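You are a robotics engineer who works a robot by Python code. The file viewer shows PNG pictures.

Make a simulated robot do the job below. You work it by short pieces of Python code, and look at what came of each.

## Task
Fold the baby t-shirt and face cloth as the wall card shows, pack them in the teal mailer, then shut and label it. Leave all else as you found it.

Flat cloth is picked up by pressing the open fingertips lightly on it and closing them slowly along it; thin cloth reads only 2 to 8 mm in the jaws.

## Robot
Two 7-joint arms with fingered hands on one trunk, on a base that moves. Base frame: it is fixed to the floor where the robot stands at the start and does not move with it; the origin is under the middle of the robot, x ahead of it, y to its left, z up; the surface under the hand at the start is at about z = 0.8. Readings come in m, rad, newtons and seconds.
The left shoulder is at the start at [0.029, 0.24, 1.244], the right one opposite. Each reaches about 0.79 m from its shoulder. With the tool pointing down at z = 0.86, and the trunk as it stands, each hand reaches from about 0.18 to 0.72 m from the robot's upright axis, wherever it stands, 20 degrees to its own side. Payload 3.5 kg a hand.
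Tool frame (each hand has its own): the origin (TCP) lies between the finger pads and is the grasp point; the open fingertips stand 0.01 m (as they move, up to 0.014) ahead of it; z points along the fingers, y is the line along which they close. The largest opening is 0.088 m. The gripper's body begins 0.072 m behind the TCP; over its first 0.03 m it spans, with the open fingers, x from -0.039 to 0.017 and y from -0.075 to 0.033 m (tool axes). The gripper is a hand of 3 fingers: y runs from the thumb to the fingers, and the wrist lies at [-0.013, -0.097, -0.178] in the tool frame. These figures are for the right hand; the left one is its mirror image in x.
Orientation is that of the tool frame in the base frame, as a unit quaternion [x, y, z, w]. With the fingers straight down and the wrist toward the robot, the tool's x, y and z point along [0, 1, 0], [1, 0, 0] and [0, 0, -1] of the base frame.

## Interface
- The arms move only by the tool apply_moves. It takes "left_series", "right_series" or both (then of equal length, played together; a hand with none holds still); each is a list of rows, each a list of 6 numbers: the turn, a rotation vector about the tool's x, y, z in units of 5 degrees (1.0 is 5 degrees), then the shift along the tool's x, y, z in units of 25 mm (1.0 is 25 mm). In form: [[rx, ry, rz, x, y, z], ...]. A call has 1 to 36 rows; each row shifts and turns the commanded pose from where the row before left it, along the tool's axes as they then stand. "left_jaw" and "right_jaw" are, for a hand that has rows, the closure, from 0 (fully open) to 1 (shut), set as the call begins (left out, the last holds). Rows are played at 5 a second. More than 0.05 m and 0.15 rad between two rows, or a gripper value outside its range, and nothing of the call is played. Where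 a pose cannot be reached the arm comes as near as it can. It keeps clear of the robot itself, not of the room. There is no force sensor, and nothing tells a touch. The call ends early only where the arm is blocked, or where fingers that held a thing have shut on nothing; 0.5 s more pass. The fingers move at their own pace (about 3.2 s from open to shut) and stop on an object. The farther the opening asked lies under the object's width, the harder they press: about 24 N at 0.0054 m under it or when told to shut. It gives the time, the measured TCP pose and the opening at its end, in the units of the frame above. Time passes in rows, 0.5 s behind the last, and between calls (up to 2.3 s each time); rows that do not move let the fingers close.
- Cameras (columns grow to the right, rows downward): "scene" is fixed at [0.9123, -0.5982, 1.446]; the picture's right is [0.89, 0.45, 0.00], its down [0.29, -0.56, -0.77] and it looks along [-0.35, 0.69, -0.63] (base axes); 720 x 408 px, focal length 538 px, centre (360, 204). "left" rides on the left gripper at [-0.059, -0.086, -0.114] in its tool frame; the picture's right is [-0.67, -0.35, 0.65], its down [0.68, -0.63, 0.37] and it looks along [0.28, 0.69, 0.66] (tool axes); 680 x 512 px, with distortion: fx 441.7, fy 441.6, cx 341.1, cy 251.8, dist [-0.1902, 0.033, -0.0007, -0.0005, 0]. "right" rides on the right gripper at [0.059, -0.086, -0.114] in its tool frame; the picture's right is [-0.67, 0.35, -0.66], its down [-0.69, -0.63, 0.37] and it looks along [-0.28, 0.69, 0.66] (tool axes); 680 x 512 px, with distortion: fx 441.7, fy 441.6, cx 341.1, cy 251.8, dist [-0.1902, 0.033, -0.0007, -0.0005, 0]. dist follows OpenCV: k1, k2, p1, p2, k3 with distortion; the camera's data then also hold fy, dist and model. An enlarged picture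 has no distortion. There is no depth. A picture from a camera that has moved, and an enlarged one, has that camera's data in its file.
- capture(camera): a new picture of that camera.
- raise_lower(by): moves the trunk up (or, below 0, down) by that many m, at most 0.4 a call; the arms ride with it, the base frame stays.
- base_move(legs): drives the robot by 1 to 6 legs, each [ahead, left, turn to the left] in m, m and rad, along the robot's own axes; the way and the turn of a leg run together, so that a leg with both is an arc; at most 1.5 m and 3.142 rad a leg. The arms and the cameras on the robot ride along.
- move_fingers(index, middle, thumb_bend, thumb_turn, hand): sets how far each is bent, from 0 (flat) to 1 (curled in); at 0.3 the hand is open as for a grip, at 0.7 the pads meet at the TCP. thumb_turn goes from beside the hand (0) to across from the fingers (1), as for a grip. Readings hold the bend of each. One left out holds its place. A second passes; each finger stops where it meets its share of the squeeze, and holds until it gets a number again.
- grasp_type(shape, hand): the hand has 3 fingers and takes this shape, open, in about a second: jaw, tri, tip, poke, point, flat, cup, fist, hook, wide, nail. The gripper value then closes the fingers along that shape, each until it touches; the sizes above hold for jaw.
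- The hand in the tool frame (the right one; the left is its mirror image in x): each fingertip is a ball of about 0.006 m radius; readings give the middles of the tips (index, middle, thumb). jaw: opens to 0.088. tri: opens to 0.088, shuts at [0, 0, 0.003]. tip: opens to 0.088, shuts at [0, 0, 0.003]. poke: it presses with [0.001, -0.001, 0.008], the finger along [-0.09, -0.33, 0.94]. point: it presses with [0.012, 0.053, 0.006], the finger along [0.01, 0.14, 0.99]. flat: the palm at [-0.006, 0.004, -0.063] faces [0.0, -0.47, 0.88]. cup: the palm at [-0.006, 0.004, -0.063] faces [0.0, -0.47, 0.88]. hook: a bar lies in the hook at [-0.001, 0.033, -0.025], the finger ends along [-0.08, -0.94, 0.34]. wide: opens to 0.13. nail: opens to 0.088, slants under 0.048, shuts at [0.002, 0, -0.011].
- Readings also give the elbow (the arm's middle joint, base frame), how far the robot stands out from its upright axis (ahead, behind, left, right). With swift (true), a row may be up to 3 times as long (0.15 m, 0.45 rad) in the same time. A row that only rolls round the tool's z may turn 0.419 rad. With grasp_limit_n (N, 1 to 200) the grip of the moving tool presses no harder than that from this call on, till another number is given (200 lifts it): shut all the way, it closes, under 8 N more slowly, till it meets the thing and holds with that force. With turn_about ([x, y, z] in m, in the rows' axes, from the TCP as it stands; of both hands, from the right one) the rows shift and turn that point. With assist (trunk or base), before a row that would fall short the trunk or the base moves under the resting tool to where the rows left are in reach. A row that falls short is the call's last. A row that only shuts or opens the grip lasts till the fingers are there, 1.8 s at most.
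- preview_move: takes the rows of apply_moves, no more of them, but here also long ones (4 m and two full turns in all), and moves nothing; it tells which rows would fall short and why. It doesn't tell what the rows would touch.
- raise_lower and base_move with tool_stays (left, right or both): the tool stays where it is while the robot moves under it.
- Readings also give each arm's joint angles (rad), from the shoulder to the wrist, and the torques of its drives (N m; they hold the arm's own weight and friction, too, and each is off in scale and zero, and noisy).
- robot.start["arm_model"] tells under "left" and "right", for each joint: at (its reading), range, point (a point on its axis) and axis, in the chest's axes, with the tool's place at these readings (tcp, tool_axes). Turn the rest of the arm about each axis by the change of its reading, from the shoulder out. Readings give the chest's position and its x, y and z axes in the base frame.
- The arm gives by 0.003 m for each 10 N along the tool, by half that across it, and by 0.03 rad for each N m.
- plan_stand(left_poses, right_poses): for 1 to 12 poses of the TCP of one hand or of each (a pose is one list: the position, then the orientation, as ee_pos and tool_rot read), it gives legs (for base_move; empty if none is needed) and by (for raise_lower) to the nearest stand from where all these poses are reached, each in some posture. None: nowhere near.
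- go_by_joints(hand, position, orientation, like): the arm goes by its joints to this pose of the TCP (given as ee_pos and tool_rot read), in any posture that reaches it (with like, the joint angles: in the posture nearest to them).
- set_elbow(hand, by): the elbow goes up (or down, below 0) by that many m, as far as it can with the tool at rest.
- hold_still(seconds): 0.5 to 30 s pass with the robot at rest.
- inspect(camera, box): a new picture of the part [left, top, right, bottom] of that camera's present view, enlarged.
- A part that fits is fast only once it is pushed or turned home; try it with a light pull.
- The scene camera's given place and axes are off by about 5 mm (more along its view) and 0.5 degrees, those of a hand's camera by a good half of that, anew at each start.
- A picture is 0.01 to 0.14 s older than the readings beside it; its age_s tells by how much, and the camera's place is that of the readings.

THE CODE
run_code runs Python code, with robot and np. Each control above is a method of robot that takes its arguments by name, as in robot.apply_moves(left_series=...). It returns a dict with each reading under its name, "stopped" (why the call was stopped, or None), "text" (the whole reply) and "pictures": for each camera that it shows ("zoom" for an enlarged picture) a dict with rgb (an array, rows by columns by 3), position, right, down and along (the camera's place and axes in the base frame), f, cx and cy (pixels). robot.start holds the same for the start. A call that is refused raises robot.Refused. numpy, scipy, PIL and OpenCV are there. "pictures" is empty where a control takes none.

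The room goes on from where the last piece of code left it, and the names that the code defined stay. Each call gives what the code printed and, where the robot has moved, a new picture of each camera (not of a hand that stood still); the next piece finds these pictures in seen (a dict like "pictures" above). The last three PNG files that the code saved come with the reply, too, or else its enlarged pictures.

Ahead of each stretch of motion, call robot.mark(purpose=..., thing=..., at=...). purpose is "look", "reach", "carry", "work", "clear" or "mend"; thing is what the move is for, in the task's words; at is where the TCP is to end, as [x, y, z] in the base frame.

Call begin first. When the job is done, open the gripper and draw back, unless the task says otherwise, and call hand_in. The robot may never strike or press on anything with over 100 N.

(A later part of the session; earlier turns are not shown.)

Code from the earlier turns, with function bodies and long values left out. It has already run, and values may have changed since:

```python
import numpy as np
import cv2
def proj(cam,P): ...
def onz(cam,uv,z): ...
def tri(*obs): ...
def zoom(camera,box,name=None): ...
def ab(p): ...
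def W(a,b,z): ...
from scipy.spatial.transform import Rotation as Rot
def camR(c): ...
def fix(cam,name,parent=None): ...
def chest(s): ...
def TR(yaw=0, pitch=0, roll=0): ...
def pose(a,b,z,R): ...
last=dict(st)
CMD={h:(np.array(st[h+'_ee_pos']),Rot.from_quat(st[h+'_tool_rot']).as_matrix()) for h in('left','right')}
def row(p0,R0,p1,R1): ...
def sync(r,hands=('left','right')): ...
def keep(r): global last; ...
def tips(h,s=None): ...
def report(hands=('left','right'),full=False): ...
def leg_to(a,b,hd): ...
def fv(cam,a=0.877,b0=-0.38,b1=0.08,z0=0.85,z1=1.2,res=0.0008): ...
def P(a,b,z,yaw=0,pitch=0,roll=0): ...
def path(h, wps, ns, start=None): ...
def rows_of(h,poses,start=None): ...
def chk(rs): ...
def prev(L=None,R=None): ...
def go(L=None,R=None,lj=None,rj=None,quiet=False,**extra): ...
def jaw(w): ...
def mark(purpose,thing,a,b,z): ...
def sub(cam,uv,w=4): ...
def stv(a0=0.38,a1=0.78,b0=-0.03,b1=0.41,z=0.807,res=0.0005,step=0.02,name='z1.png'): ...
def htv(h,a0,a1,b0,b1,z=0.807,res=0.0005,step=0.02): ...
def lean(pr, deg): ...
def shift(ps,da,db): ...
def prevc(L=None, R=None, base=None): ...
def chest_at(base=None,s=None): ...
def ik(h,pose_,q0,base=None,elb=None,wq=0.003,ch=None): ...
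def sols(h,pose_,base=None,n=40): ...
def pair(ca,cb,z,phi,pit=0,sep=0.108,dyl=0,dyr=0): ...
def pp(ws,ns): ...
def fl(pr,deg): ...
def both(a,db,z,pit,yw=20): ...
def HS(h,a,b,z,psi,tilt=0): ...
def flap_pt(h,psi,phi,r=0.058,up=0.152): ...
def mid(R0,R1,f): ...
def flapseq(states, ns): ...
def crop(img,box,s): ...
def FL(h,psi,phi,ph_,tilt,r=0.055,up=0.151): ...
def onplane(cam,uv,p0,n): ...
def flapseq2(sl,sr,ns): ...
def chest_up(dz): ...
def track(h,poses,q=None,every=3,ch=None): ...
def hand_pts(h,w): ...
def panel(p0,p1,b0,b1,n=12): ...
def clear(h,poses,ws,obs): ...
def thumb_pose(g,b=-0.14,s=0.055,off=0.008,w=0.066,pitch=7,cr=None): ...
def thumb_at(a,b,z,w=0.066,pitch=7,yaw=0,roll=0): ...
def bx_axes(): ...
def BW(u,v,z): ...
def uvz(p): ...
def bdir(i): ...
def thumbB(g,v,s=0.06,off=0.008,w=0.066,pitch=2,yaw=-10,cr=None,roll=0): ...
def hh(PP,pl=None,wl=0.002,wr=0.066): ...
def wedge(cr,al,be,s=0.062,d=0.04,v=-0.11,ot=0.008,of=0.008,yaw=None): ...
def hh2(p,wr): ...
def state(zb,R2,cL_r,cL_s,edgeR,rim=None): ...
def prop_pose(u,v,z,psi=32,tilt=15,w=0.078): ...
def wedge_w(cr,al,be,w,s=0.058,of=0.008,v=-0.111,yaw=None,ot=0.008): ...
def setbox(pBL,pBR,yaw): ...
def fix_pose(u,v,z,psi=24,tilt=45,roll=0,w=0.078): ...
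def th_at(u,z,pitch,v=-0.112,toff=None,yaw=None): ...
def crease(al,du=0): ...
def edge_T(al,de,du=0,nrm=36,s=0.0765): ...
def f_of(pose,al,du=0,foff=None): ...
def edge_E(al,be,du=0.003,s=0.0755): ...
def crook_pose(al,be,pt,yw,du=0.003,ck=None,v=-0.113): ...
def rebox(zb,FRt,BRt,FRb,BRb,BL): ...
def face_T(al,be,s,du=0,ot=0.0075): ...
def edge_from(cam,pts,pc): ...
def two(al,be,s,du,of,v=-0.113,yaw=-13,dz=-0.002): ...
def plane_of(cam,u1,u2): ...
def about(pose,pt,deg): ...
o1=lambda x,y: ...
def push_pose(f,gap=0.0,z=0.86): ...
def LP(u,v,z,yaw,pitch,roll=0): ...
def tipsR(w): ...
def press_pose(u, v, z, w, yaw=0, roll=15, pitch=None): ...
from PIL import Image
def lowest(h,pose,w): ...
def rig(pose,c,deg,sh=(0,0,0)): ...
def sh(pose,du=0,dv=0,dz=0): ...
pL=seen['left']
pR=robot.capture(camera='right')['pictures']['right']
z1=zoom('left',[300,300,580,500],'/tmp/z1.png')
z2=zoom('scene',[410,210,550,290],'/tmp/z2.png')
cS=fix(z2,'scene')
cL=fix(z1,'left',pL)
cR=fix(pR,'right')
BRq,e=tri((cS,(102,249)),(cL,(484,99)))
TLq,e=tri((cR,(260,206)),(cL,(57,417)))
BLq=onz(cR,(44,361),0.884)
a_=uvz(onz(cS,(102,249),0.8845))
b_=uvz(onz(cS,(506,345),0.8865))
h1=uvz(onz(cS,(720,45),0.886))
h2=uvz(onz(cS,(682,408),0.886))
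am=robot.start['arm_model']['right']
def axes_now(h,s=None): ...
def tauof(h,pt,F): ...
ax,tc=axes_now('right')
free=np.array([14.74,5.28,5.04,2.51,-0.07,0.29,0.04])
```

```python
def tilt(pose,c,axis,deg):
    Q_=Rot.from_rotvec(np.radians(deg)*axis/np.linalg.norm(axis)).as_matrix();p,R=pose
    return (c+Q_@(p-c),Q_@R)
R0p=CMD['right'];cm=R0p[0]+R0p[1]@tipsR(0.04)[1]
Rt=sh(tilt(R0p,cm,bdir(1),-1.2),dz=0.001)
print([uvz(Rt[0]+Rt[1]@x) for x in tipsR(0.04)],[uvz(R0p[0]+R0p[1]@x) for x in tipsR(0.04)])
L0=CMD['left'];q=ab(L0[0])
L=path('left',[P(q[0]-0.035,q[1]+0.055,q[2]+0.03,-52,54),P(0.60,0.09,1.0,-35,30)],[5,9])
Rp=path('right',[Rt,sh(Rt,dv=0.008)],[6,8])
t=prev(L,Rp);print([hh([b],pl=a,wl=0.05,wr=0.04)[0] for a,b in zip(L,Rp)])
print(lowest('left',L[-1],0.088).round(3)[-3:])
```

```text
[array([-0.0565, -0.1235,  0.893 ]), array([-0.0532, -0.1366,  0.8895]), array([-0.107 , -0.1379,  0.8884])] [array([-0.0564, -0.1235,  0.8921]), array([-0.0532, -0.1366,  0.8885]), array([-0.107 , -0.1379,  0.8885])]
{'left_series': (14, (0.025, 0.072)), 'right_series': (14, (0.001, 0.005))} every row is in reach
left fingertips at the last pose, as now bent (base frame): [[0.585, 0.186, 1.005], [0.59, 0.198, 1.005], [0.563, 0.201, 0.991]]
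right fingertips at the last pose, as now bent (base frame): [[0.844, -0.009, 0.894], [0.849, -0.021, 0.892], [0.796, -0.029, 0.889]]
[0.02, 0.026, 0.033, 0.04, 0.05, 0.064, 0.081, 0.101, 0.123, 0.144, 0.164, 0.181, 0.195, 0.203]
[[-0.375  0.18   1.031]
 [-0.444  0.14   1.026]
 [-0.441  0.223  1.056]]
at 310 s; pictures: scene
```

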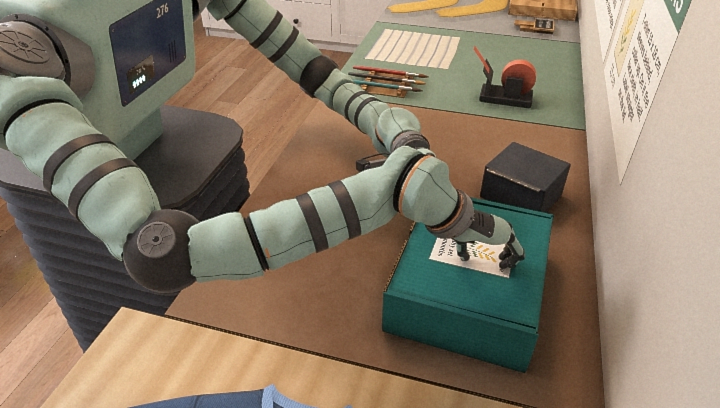

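```python
mark('work','label',*ab(Rp[-1][0]))
r=go(L,Rp,lj=jaw(0.06))
print((np.array(last['right_joint torques'])-free).round(2))
z2=zoom('scene',[410,210,550,290],'/tmp/z2.png');cS=fix(z2,'scene')
```

```text
["left joints allow a turn about the tool's z of: [5.061, -1.222]", "right joints allow a turn about the tool's z of: [1.571, -1.047]"]
t 313.3 stopped None
left tcp [0.6002 0.0889 1.0009] err [ 0.0002 -0.0011  0.0009] rot err [0.2 0.1 0. ] w 0.06 bend [0.43, 0.43, 0.43, 0.99] elbow [0.3402 0.4408 1.199 ]
   tips [[0.6249, 0.0663, 1.015], [0.6327, 0.0775, 1.0153], [0.5753, 0.1064, 0.9807]] tool [[-0.0044, 0.0358, 0.0043], [0.0093, 0.0359, 0.004], [0.0, -0.0364, 0.0024]]
right tcp [ 0.8034 -0.1703  0.8972] err [-0.0005 -0.0006  0.0046] rot err [ 0.1 -0.4  0.1] w 0.0401 bend [0.52, 0.52, 0.52, 1.0] elbow [ 0.463  -0.4022  1.029 ]
   tips [[0.8275, -0.1608, 0.8965], [0.8307, -0.1751, 0.8943], [0.7768, -0.1731, 0.8919]] tool [[0.0055, 0.025, 0.0042], [-0.0093, 0.0262, 0.0028], [-0.0001, -0.027, 0.0032]]
[-3.   -1.76 -2.06 -0.61  0.29 -0.14 -0.01]
at 313 s; pictures: scene, right, left, z2.png
```

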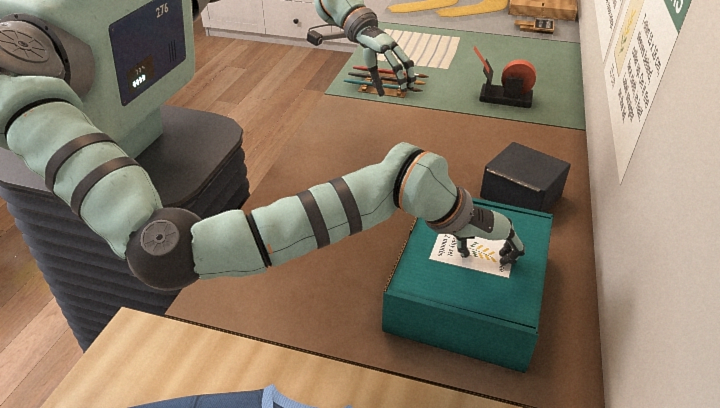

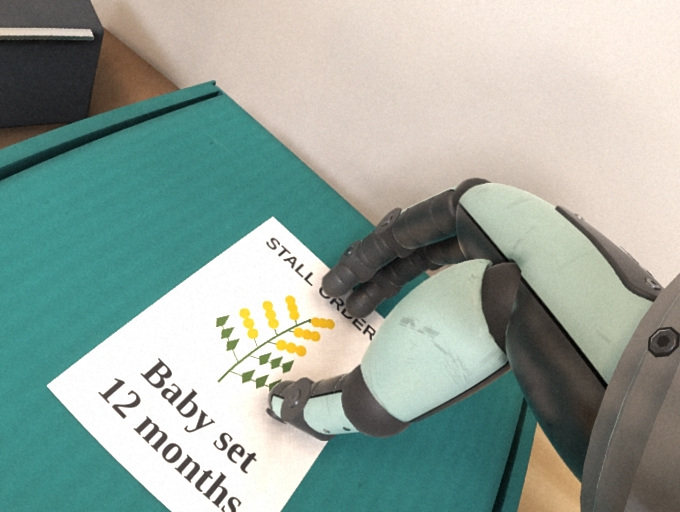

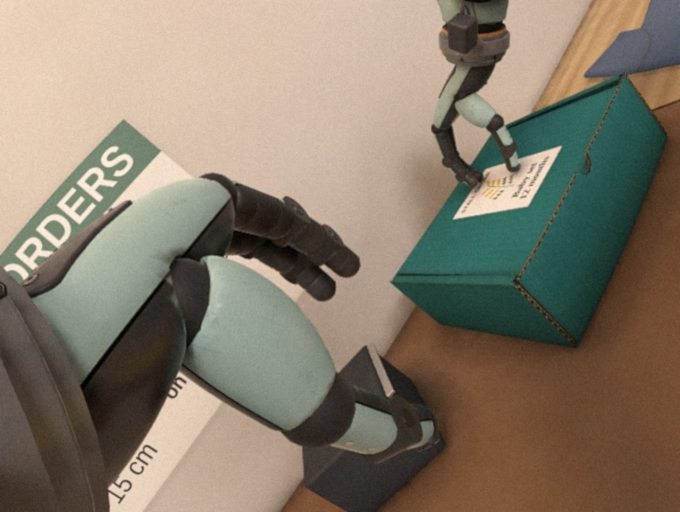

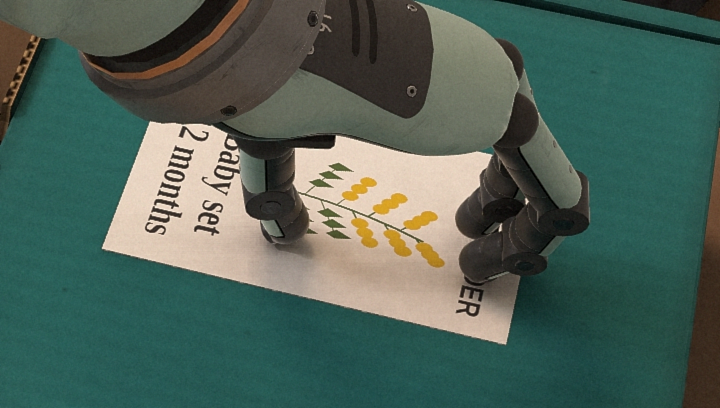

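```python
R0p=CMD['right']
wps=[sh(R0p,0,0.040,0.0002),sh(R0p,-0.009,0.045,0),sh(R0p,-0.019,0.040,-0.0002),sh(R0p,-0.019,-0.008,-0.0003),sh(R0p,-0.028,-0.012,-0.0005)]
Rp=path('right',wps,[6,2,2,6,2])
t=prev(None,Rp);assert 'every row' in t
mark('work','label',*ab(Rp[-1][0]))
r=go(None,Rp)
print((np.array(last['right_joint torques'])-free).round(2))
z2=zoom('scene',[410,210,550,290],'/tmp/z2.png');cS=fix(z2,'scene')
```

```text
{'right_series': (18, (0.01, 0.0))} every row is in reach
right fingertips at the last pose, as now bent (base frame): [[0.817, -0.024, 0.893], [0.822, -0.037, 0.891], [0.769, -0.045, 0.889]]
["right joints allow a turn about the tool's z of: [1.92, -1.396]"]
t 317.4 stopped None
right tcp [ 0.7754 -0.1788  0.8962] err [0.0002 0.0012 0.0041] rot err [-0.3 -0.2  0.1] w 0.0382 bend [0.52, 0.52, 0.54, 1.0] elbow [ 0.4463 -0.4266  1.019 ]
   tips [[0.7995, -0.1693, 0.8957], [0.8027, -0.1837, 0.8934], [0.7523, -0.1821, 0.8926]] tool [[0.0055, 0.025, 0.0042], [-0.0093, 0.0262, 0.0028], [-0.0007, -0.0235, 0.0015]]
[-4.6  -0.08 -2.17 -1.77  0.22 -0.73 -0.16]
at 317 s; pictures: scene, right, z2.png
```

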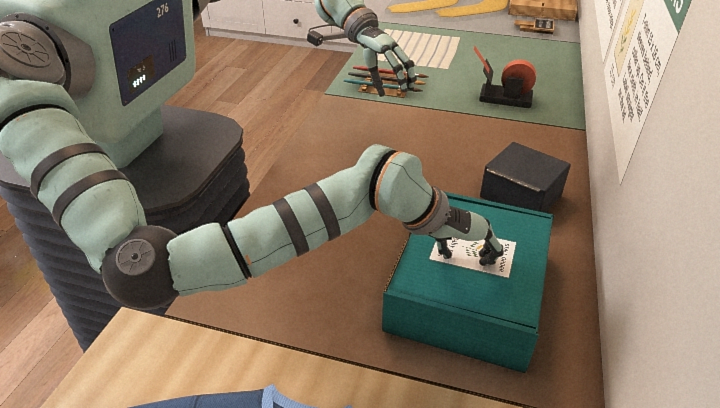

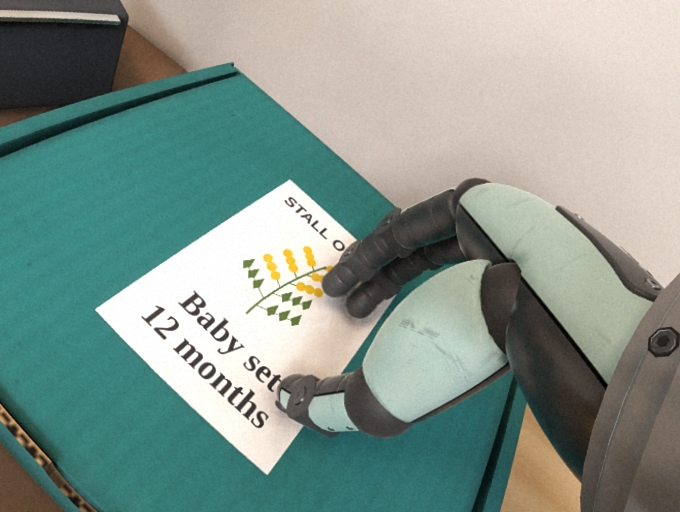

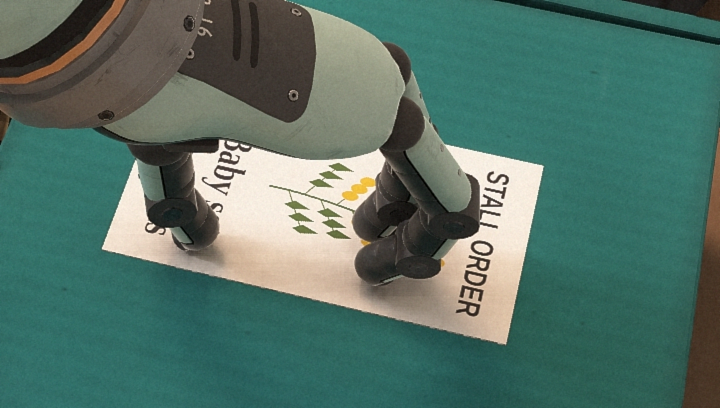

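```python
R0p=CMD['right']
Rp=path('right',[sh(R0p,-0.012,0.004,-0.0004),sh(R0p,-0.012,0.057,-0.0002)],[3,7])
e_=Rp[-1];q=ab(e_[0])
Rc=path('right',[(W(q[0]-0.012,q[1]-0.008,q[2]+0.04),e_[1]),P(0.60,-0.25,1.02,25,20,5)],[4,11],start=e_)
t=prev(None,Rp+Rc);assert 'every row' in t
print(min(hh(Rp+Rc,wl=0.088,wr=0.088)))
mark('work','label',*q)
r=go(None,Rp)
mark('clear','label',0.60,-0.25,1.02)
# fingers stay as they are until they are off the lid, then open on the way back
r=go(None,Rc[:3],quiet=True)
r=go([CMD['left']]*len(Rc[3:]),Rc[3:],lj=0.0,rj=0.0)
```

```text
{'right_series': (25, (0.026, 0.053))} every row is in reach
right fingertips at the last pose, as now bent (base frame): [[0.652, -0.119, 1.026], [0.661, -0.13, 1.026], [0.617, -0.151, 1.01]]
0.135
["right joints allow a turn about the tool's z of: [1.745, -1.571]"]
t 319.9 stopped None
right tcp [ 0.7661 -0.1226  0.896 ] err [-0.0007 -0.0002  0.0041] rot err [ 0.1 -0.4  0.1] w 0.0394 bend [0.52, 0.52, 0.52, 0.99] elbow [ 0.4605 -0.3936  1.017 ]
   tips [[0.7902, -0.113, 0.8953], [0.7934, -0.1274, 0.8931], [0.7403, -0.1248, 0.8908]] tool [[0.0055, 0.025, 0.0042], [-0.0093, 0.0262, 0.0028], [0.0003, -0.0262, 0.0033]]
["right joints allow a turn about the tool's z of: [1.92, -1.571]"]
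["left joints allow a turn about the tool's z of: [5.061, -1.222]", "right joints allow a turn about the tool's z of: [1.047, -5.061]"]
t 323.6 stopped None
left tcp [0.6006 0.0883 1.0004] err [ 0.0006 -0.0017  0.0004] rot err [0.2 0.1 0. ] w 0.0835 bend [0.3, 0.3, 0.33, 0.97] elbow [0.3402 0.4408 1.198 ]
   tips [[0.6336, 0.0579, 1.0235], [0.6437, 0.0708, 1.0222], [0.566, 0.1129, 0.9747]] tool [[-0.006, 0.0501, 0.0021], [0.0104, 0.0502, 0.0037], [0.0002, -0.0496, 0.0012]]
right tcp [ 0.5985 -0.2492  1.0213] err [-0.0015  0.0008  0.0013] rot err [-0.2 -0.1 -0.2] w 0.0814 bend [0.31, 0.3, 0.35, 0.97] elbow [ 0.319 -0.572  1.084]
   tips [[0.6378, -0.2256, 1.0355], [0.6454, -0.2366, 1.0356], [0.5563, -0.2697, 1.0033]] tool [[0.0045, 0.0477, 0.0028], [-0.0087, 0.0498, 0.0024], [-0.0006, -0.0502, 0.0006]]
at 324 s; pictures: scene, right, left
```

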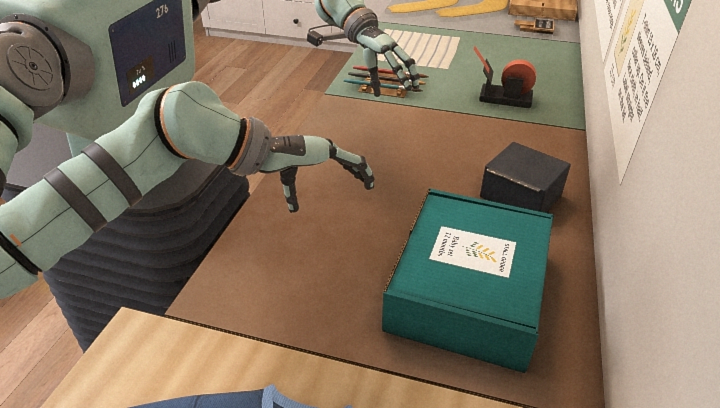

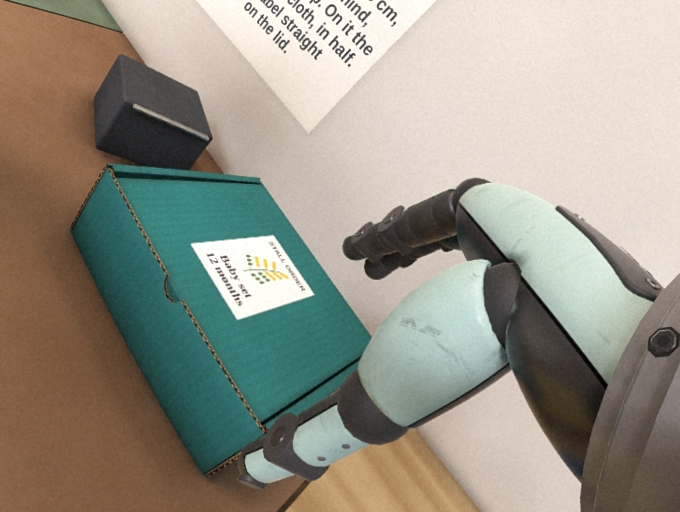

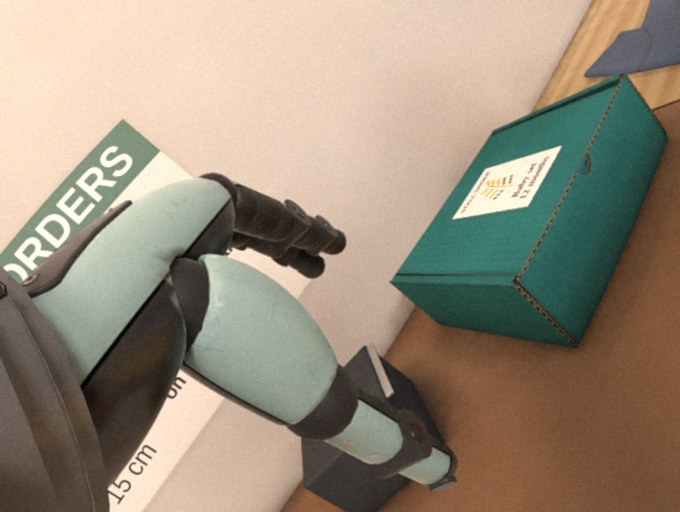

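```python
z2=zoom('scene',[365,170,575,385]);cS=fix(z2,'scene')
z3=zoom('right',[60,140,400,490])
z4=zoom('left',[380,60,680,360])
Image.fromarray(np.hstack([z3['rgb'],z4['rgb']])).save('/tmp/z1.png')
now=robot.capture(camera='scene')['pictures']['scene']
st=robot.start['pictures']['scene']
Image.fromarray(np.vstack([st['rgb'],now['rgb']])).save('/tmp/z3.png')
zc=zoom('scene',[590,0,720,200])
Image.fromarray(np.vstack([z2['rgb'],zc['rgb']])).save('/tmp/z2.png')
# label angle against the lid's hinge edge
g=cv2.cvtColor(z2['rgb'],cv2.COLOR_RGB2HSV);m=((g[...,1]<70)&(g[...,2]>150)).astype(np.uint8)
m=cv2.morphologyEx(m,cv2.MORPH_CLOSE,np.ones((5,5),np.uint8))
c0=proj(cS,BW(-0.1,-0.113,0.885))
cn=[c for c in cv2.findContours(m,cv2.RETR_EXTERNAL,cv2.CHAIN_APPROX_NONE)[0] if cv2.pointPolygonTest(c,(float(c0[0]),float(c0[1])),False)>0][0]
pts=np.array([uvz(onz(cS,p[0].astype(float),0.885))[:2] for p in cn],np.float32)
print(cv2.minAreaRect(pts*1000))
```

```text
((-100.6388931274414, -111.60704040527344), (115.83573913574219, 76.62899017333984), 1.1430720090866089)
at 327 s; pictures: z1.png, z3.png, z2.png
```

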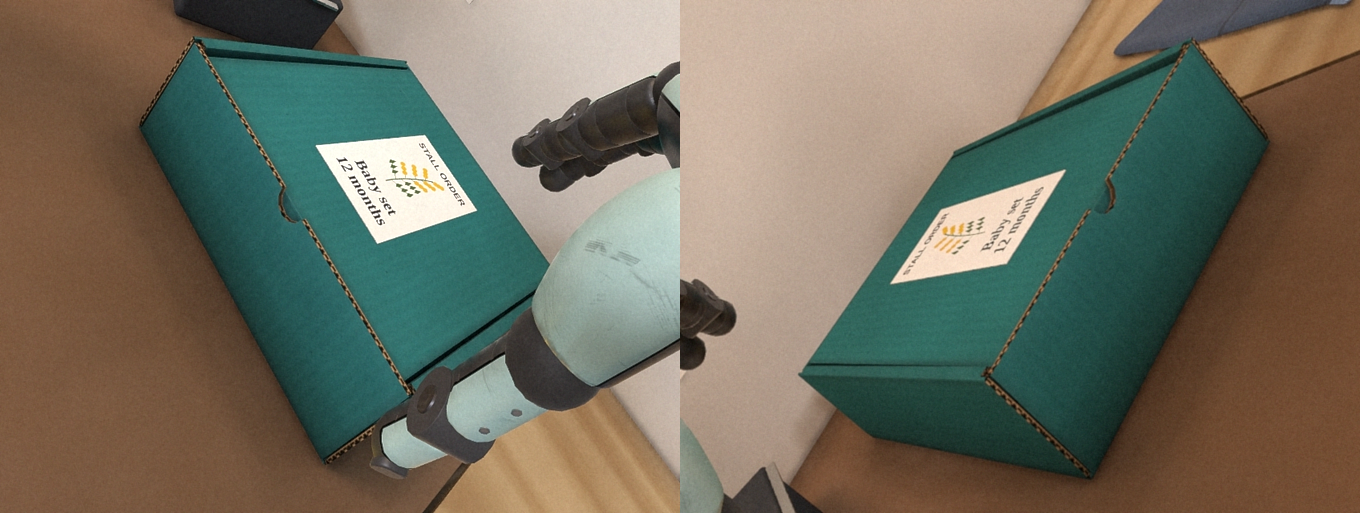

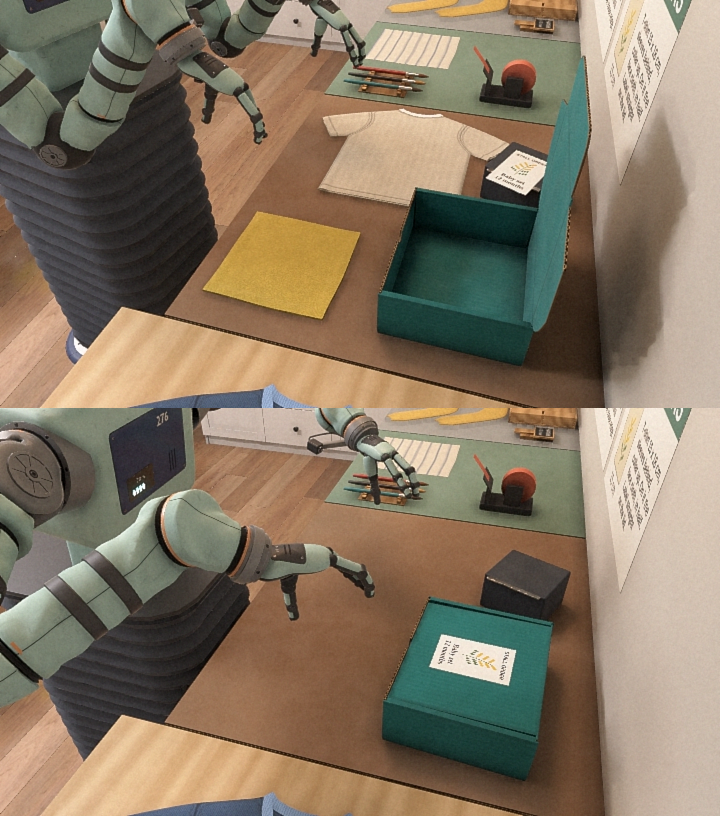

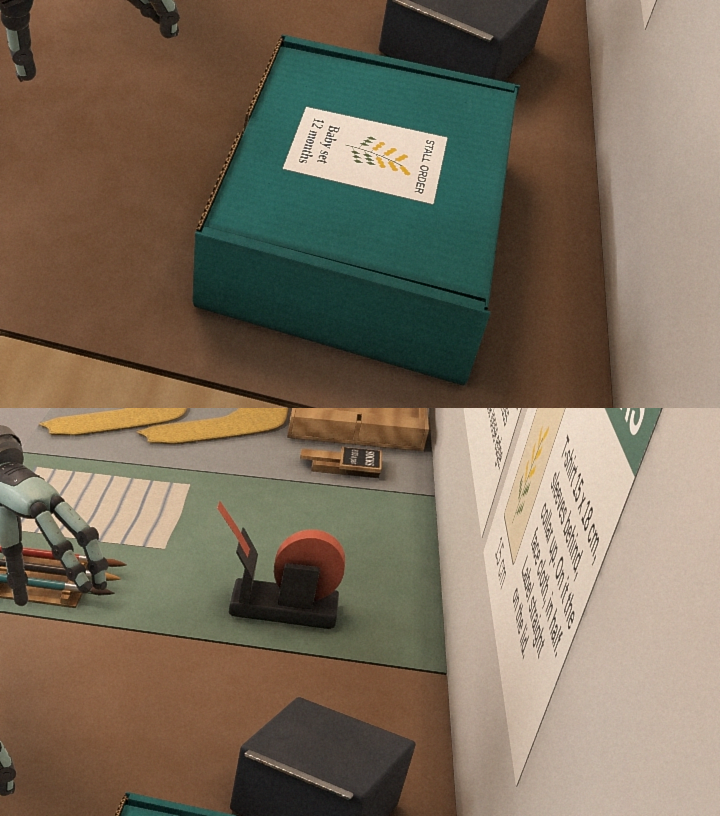

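Request:
hand_in()

```text
Handed in.
```

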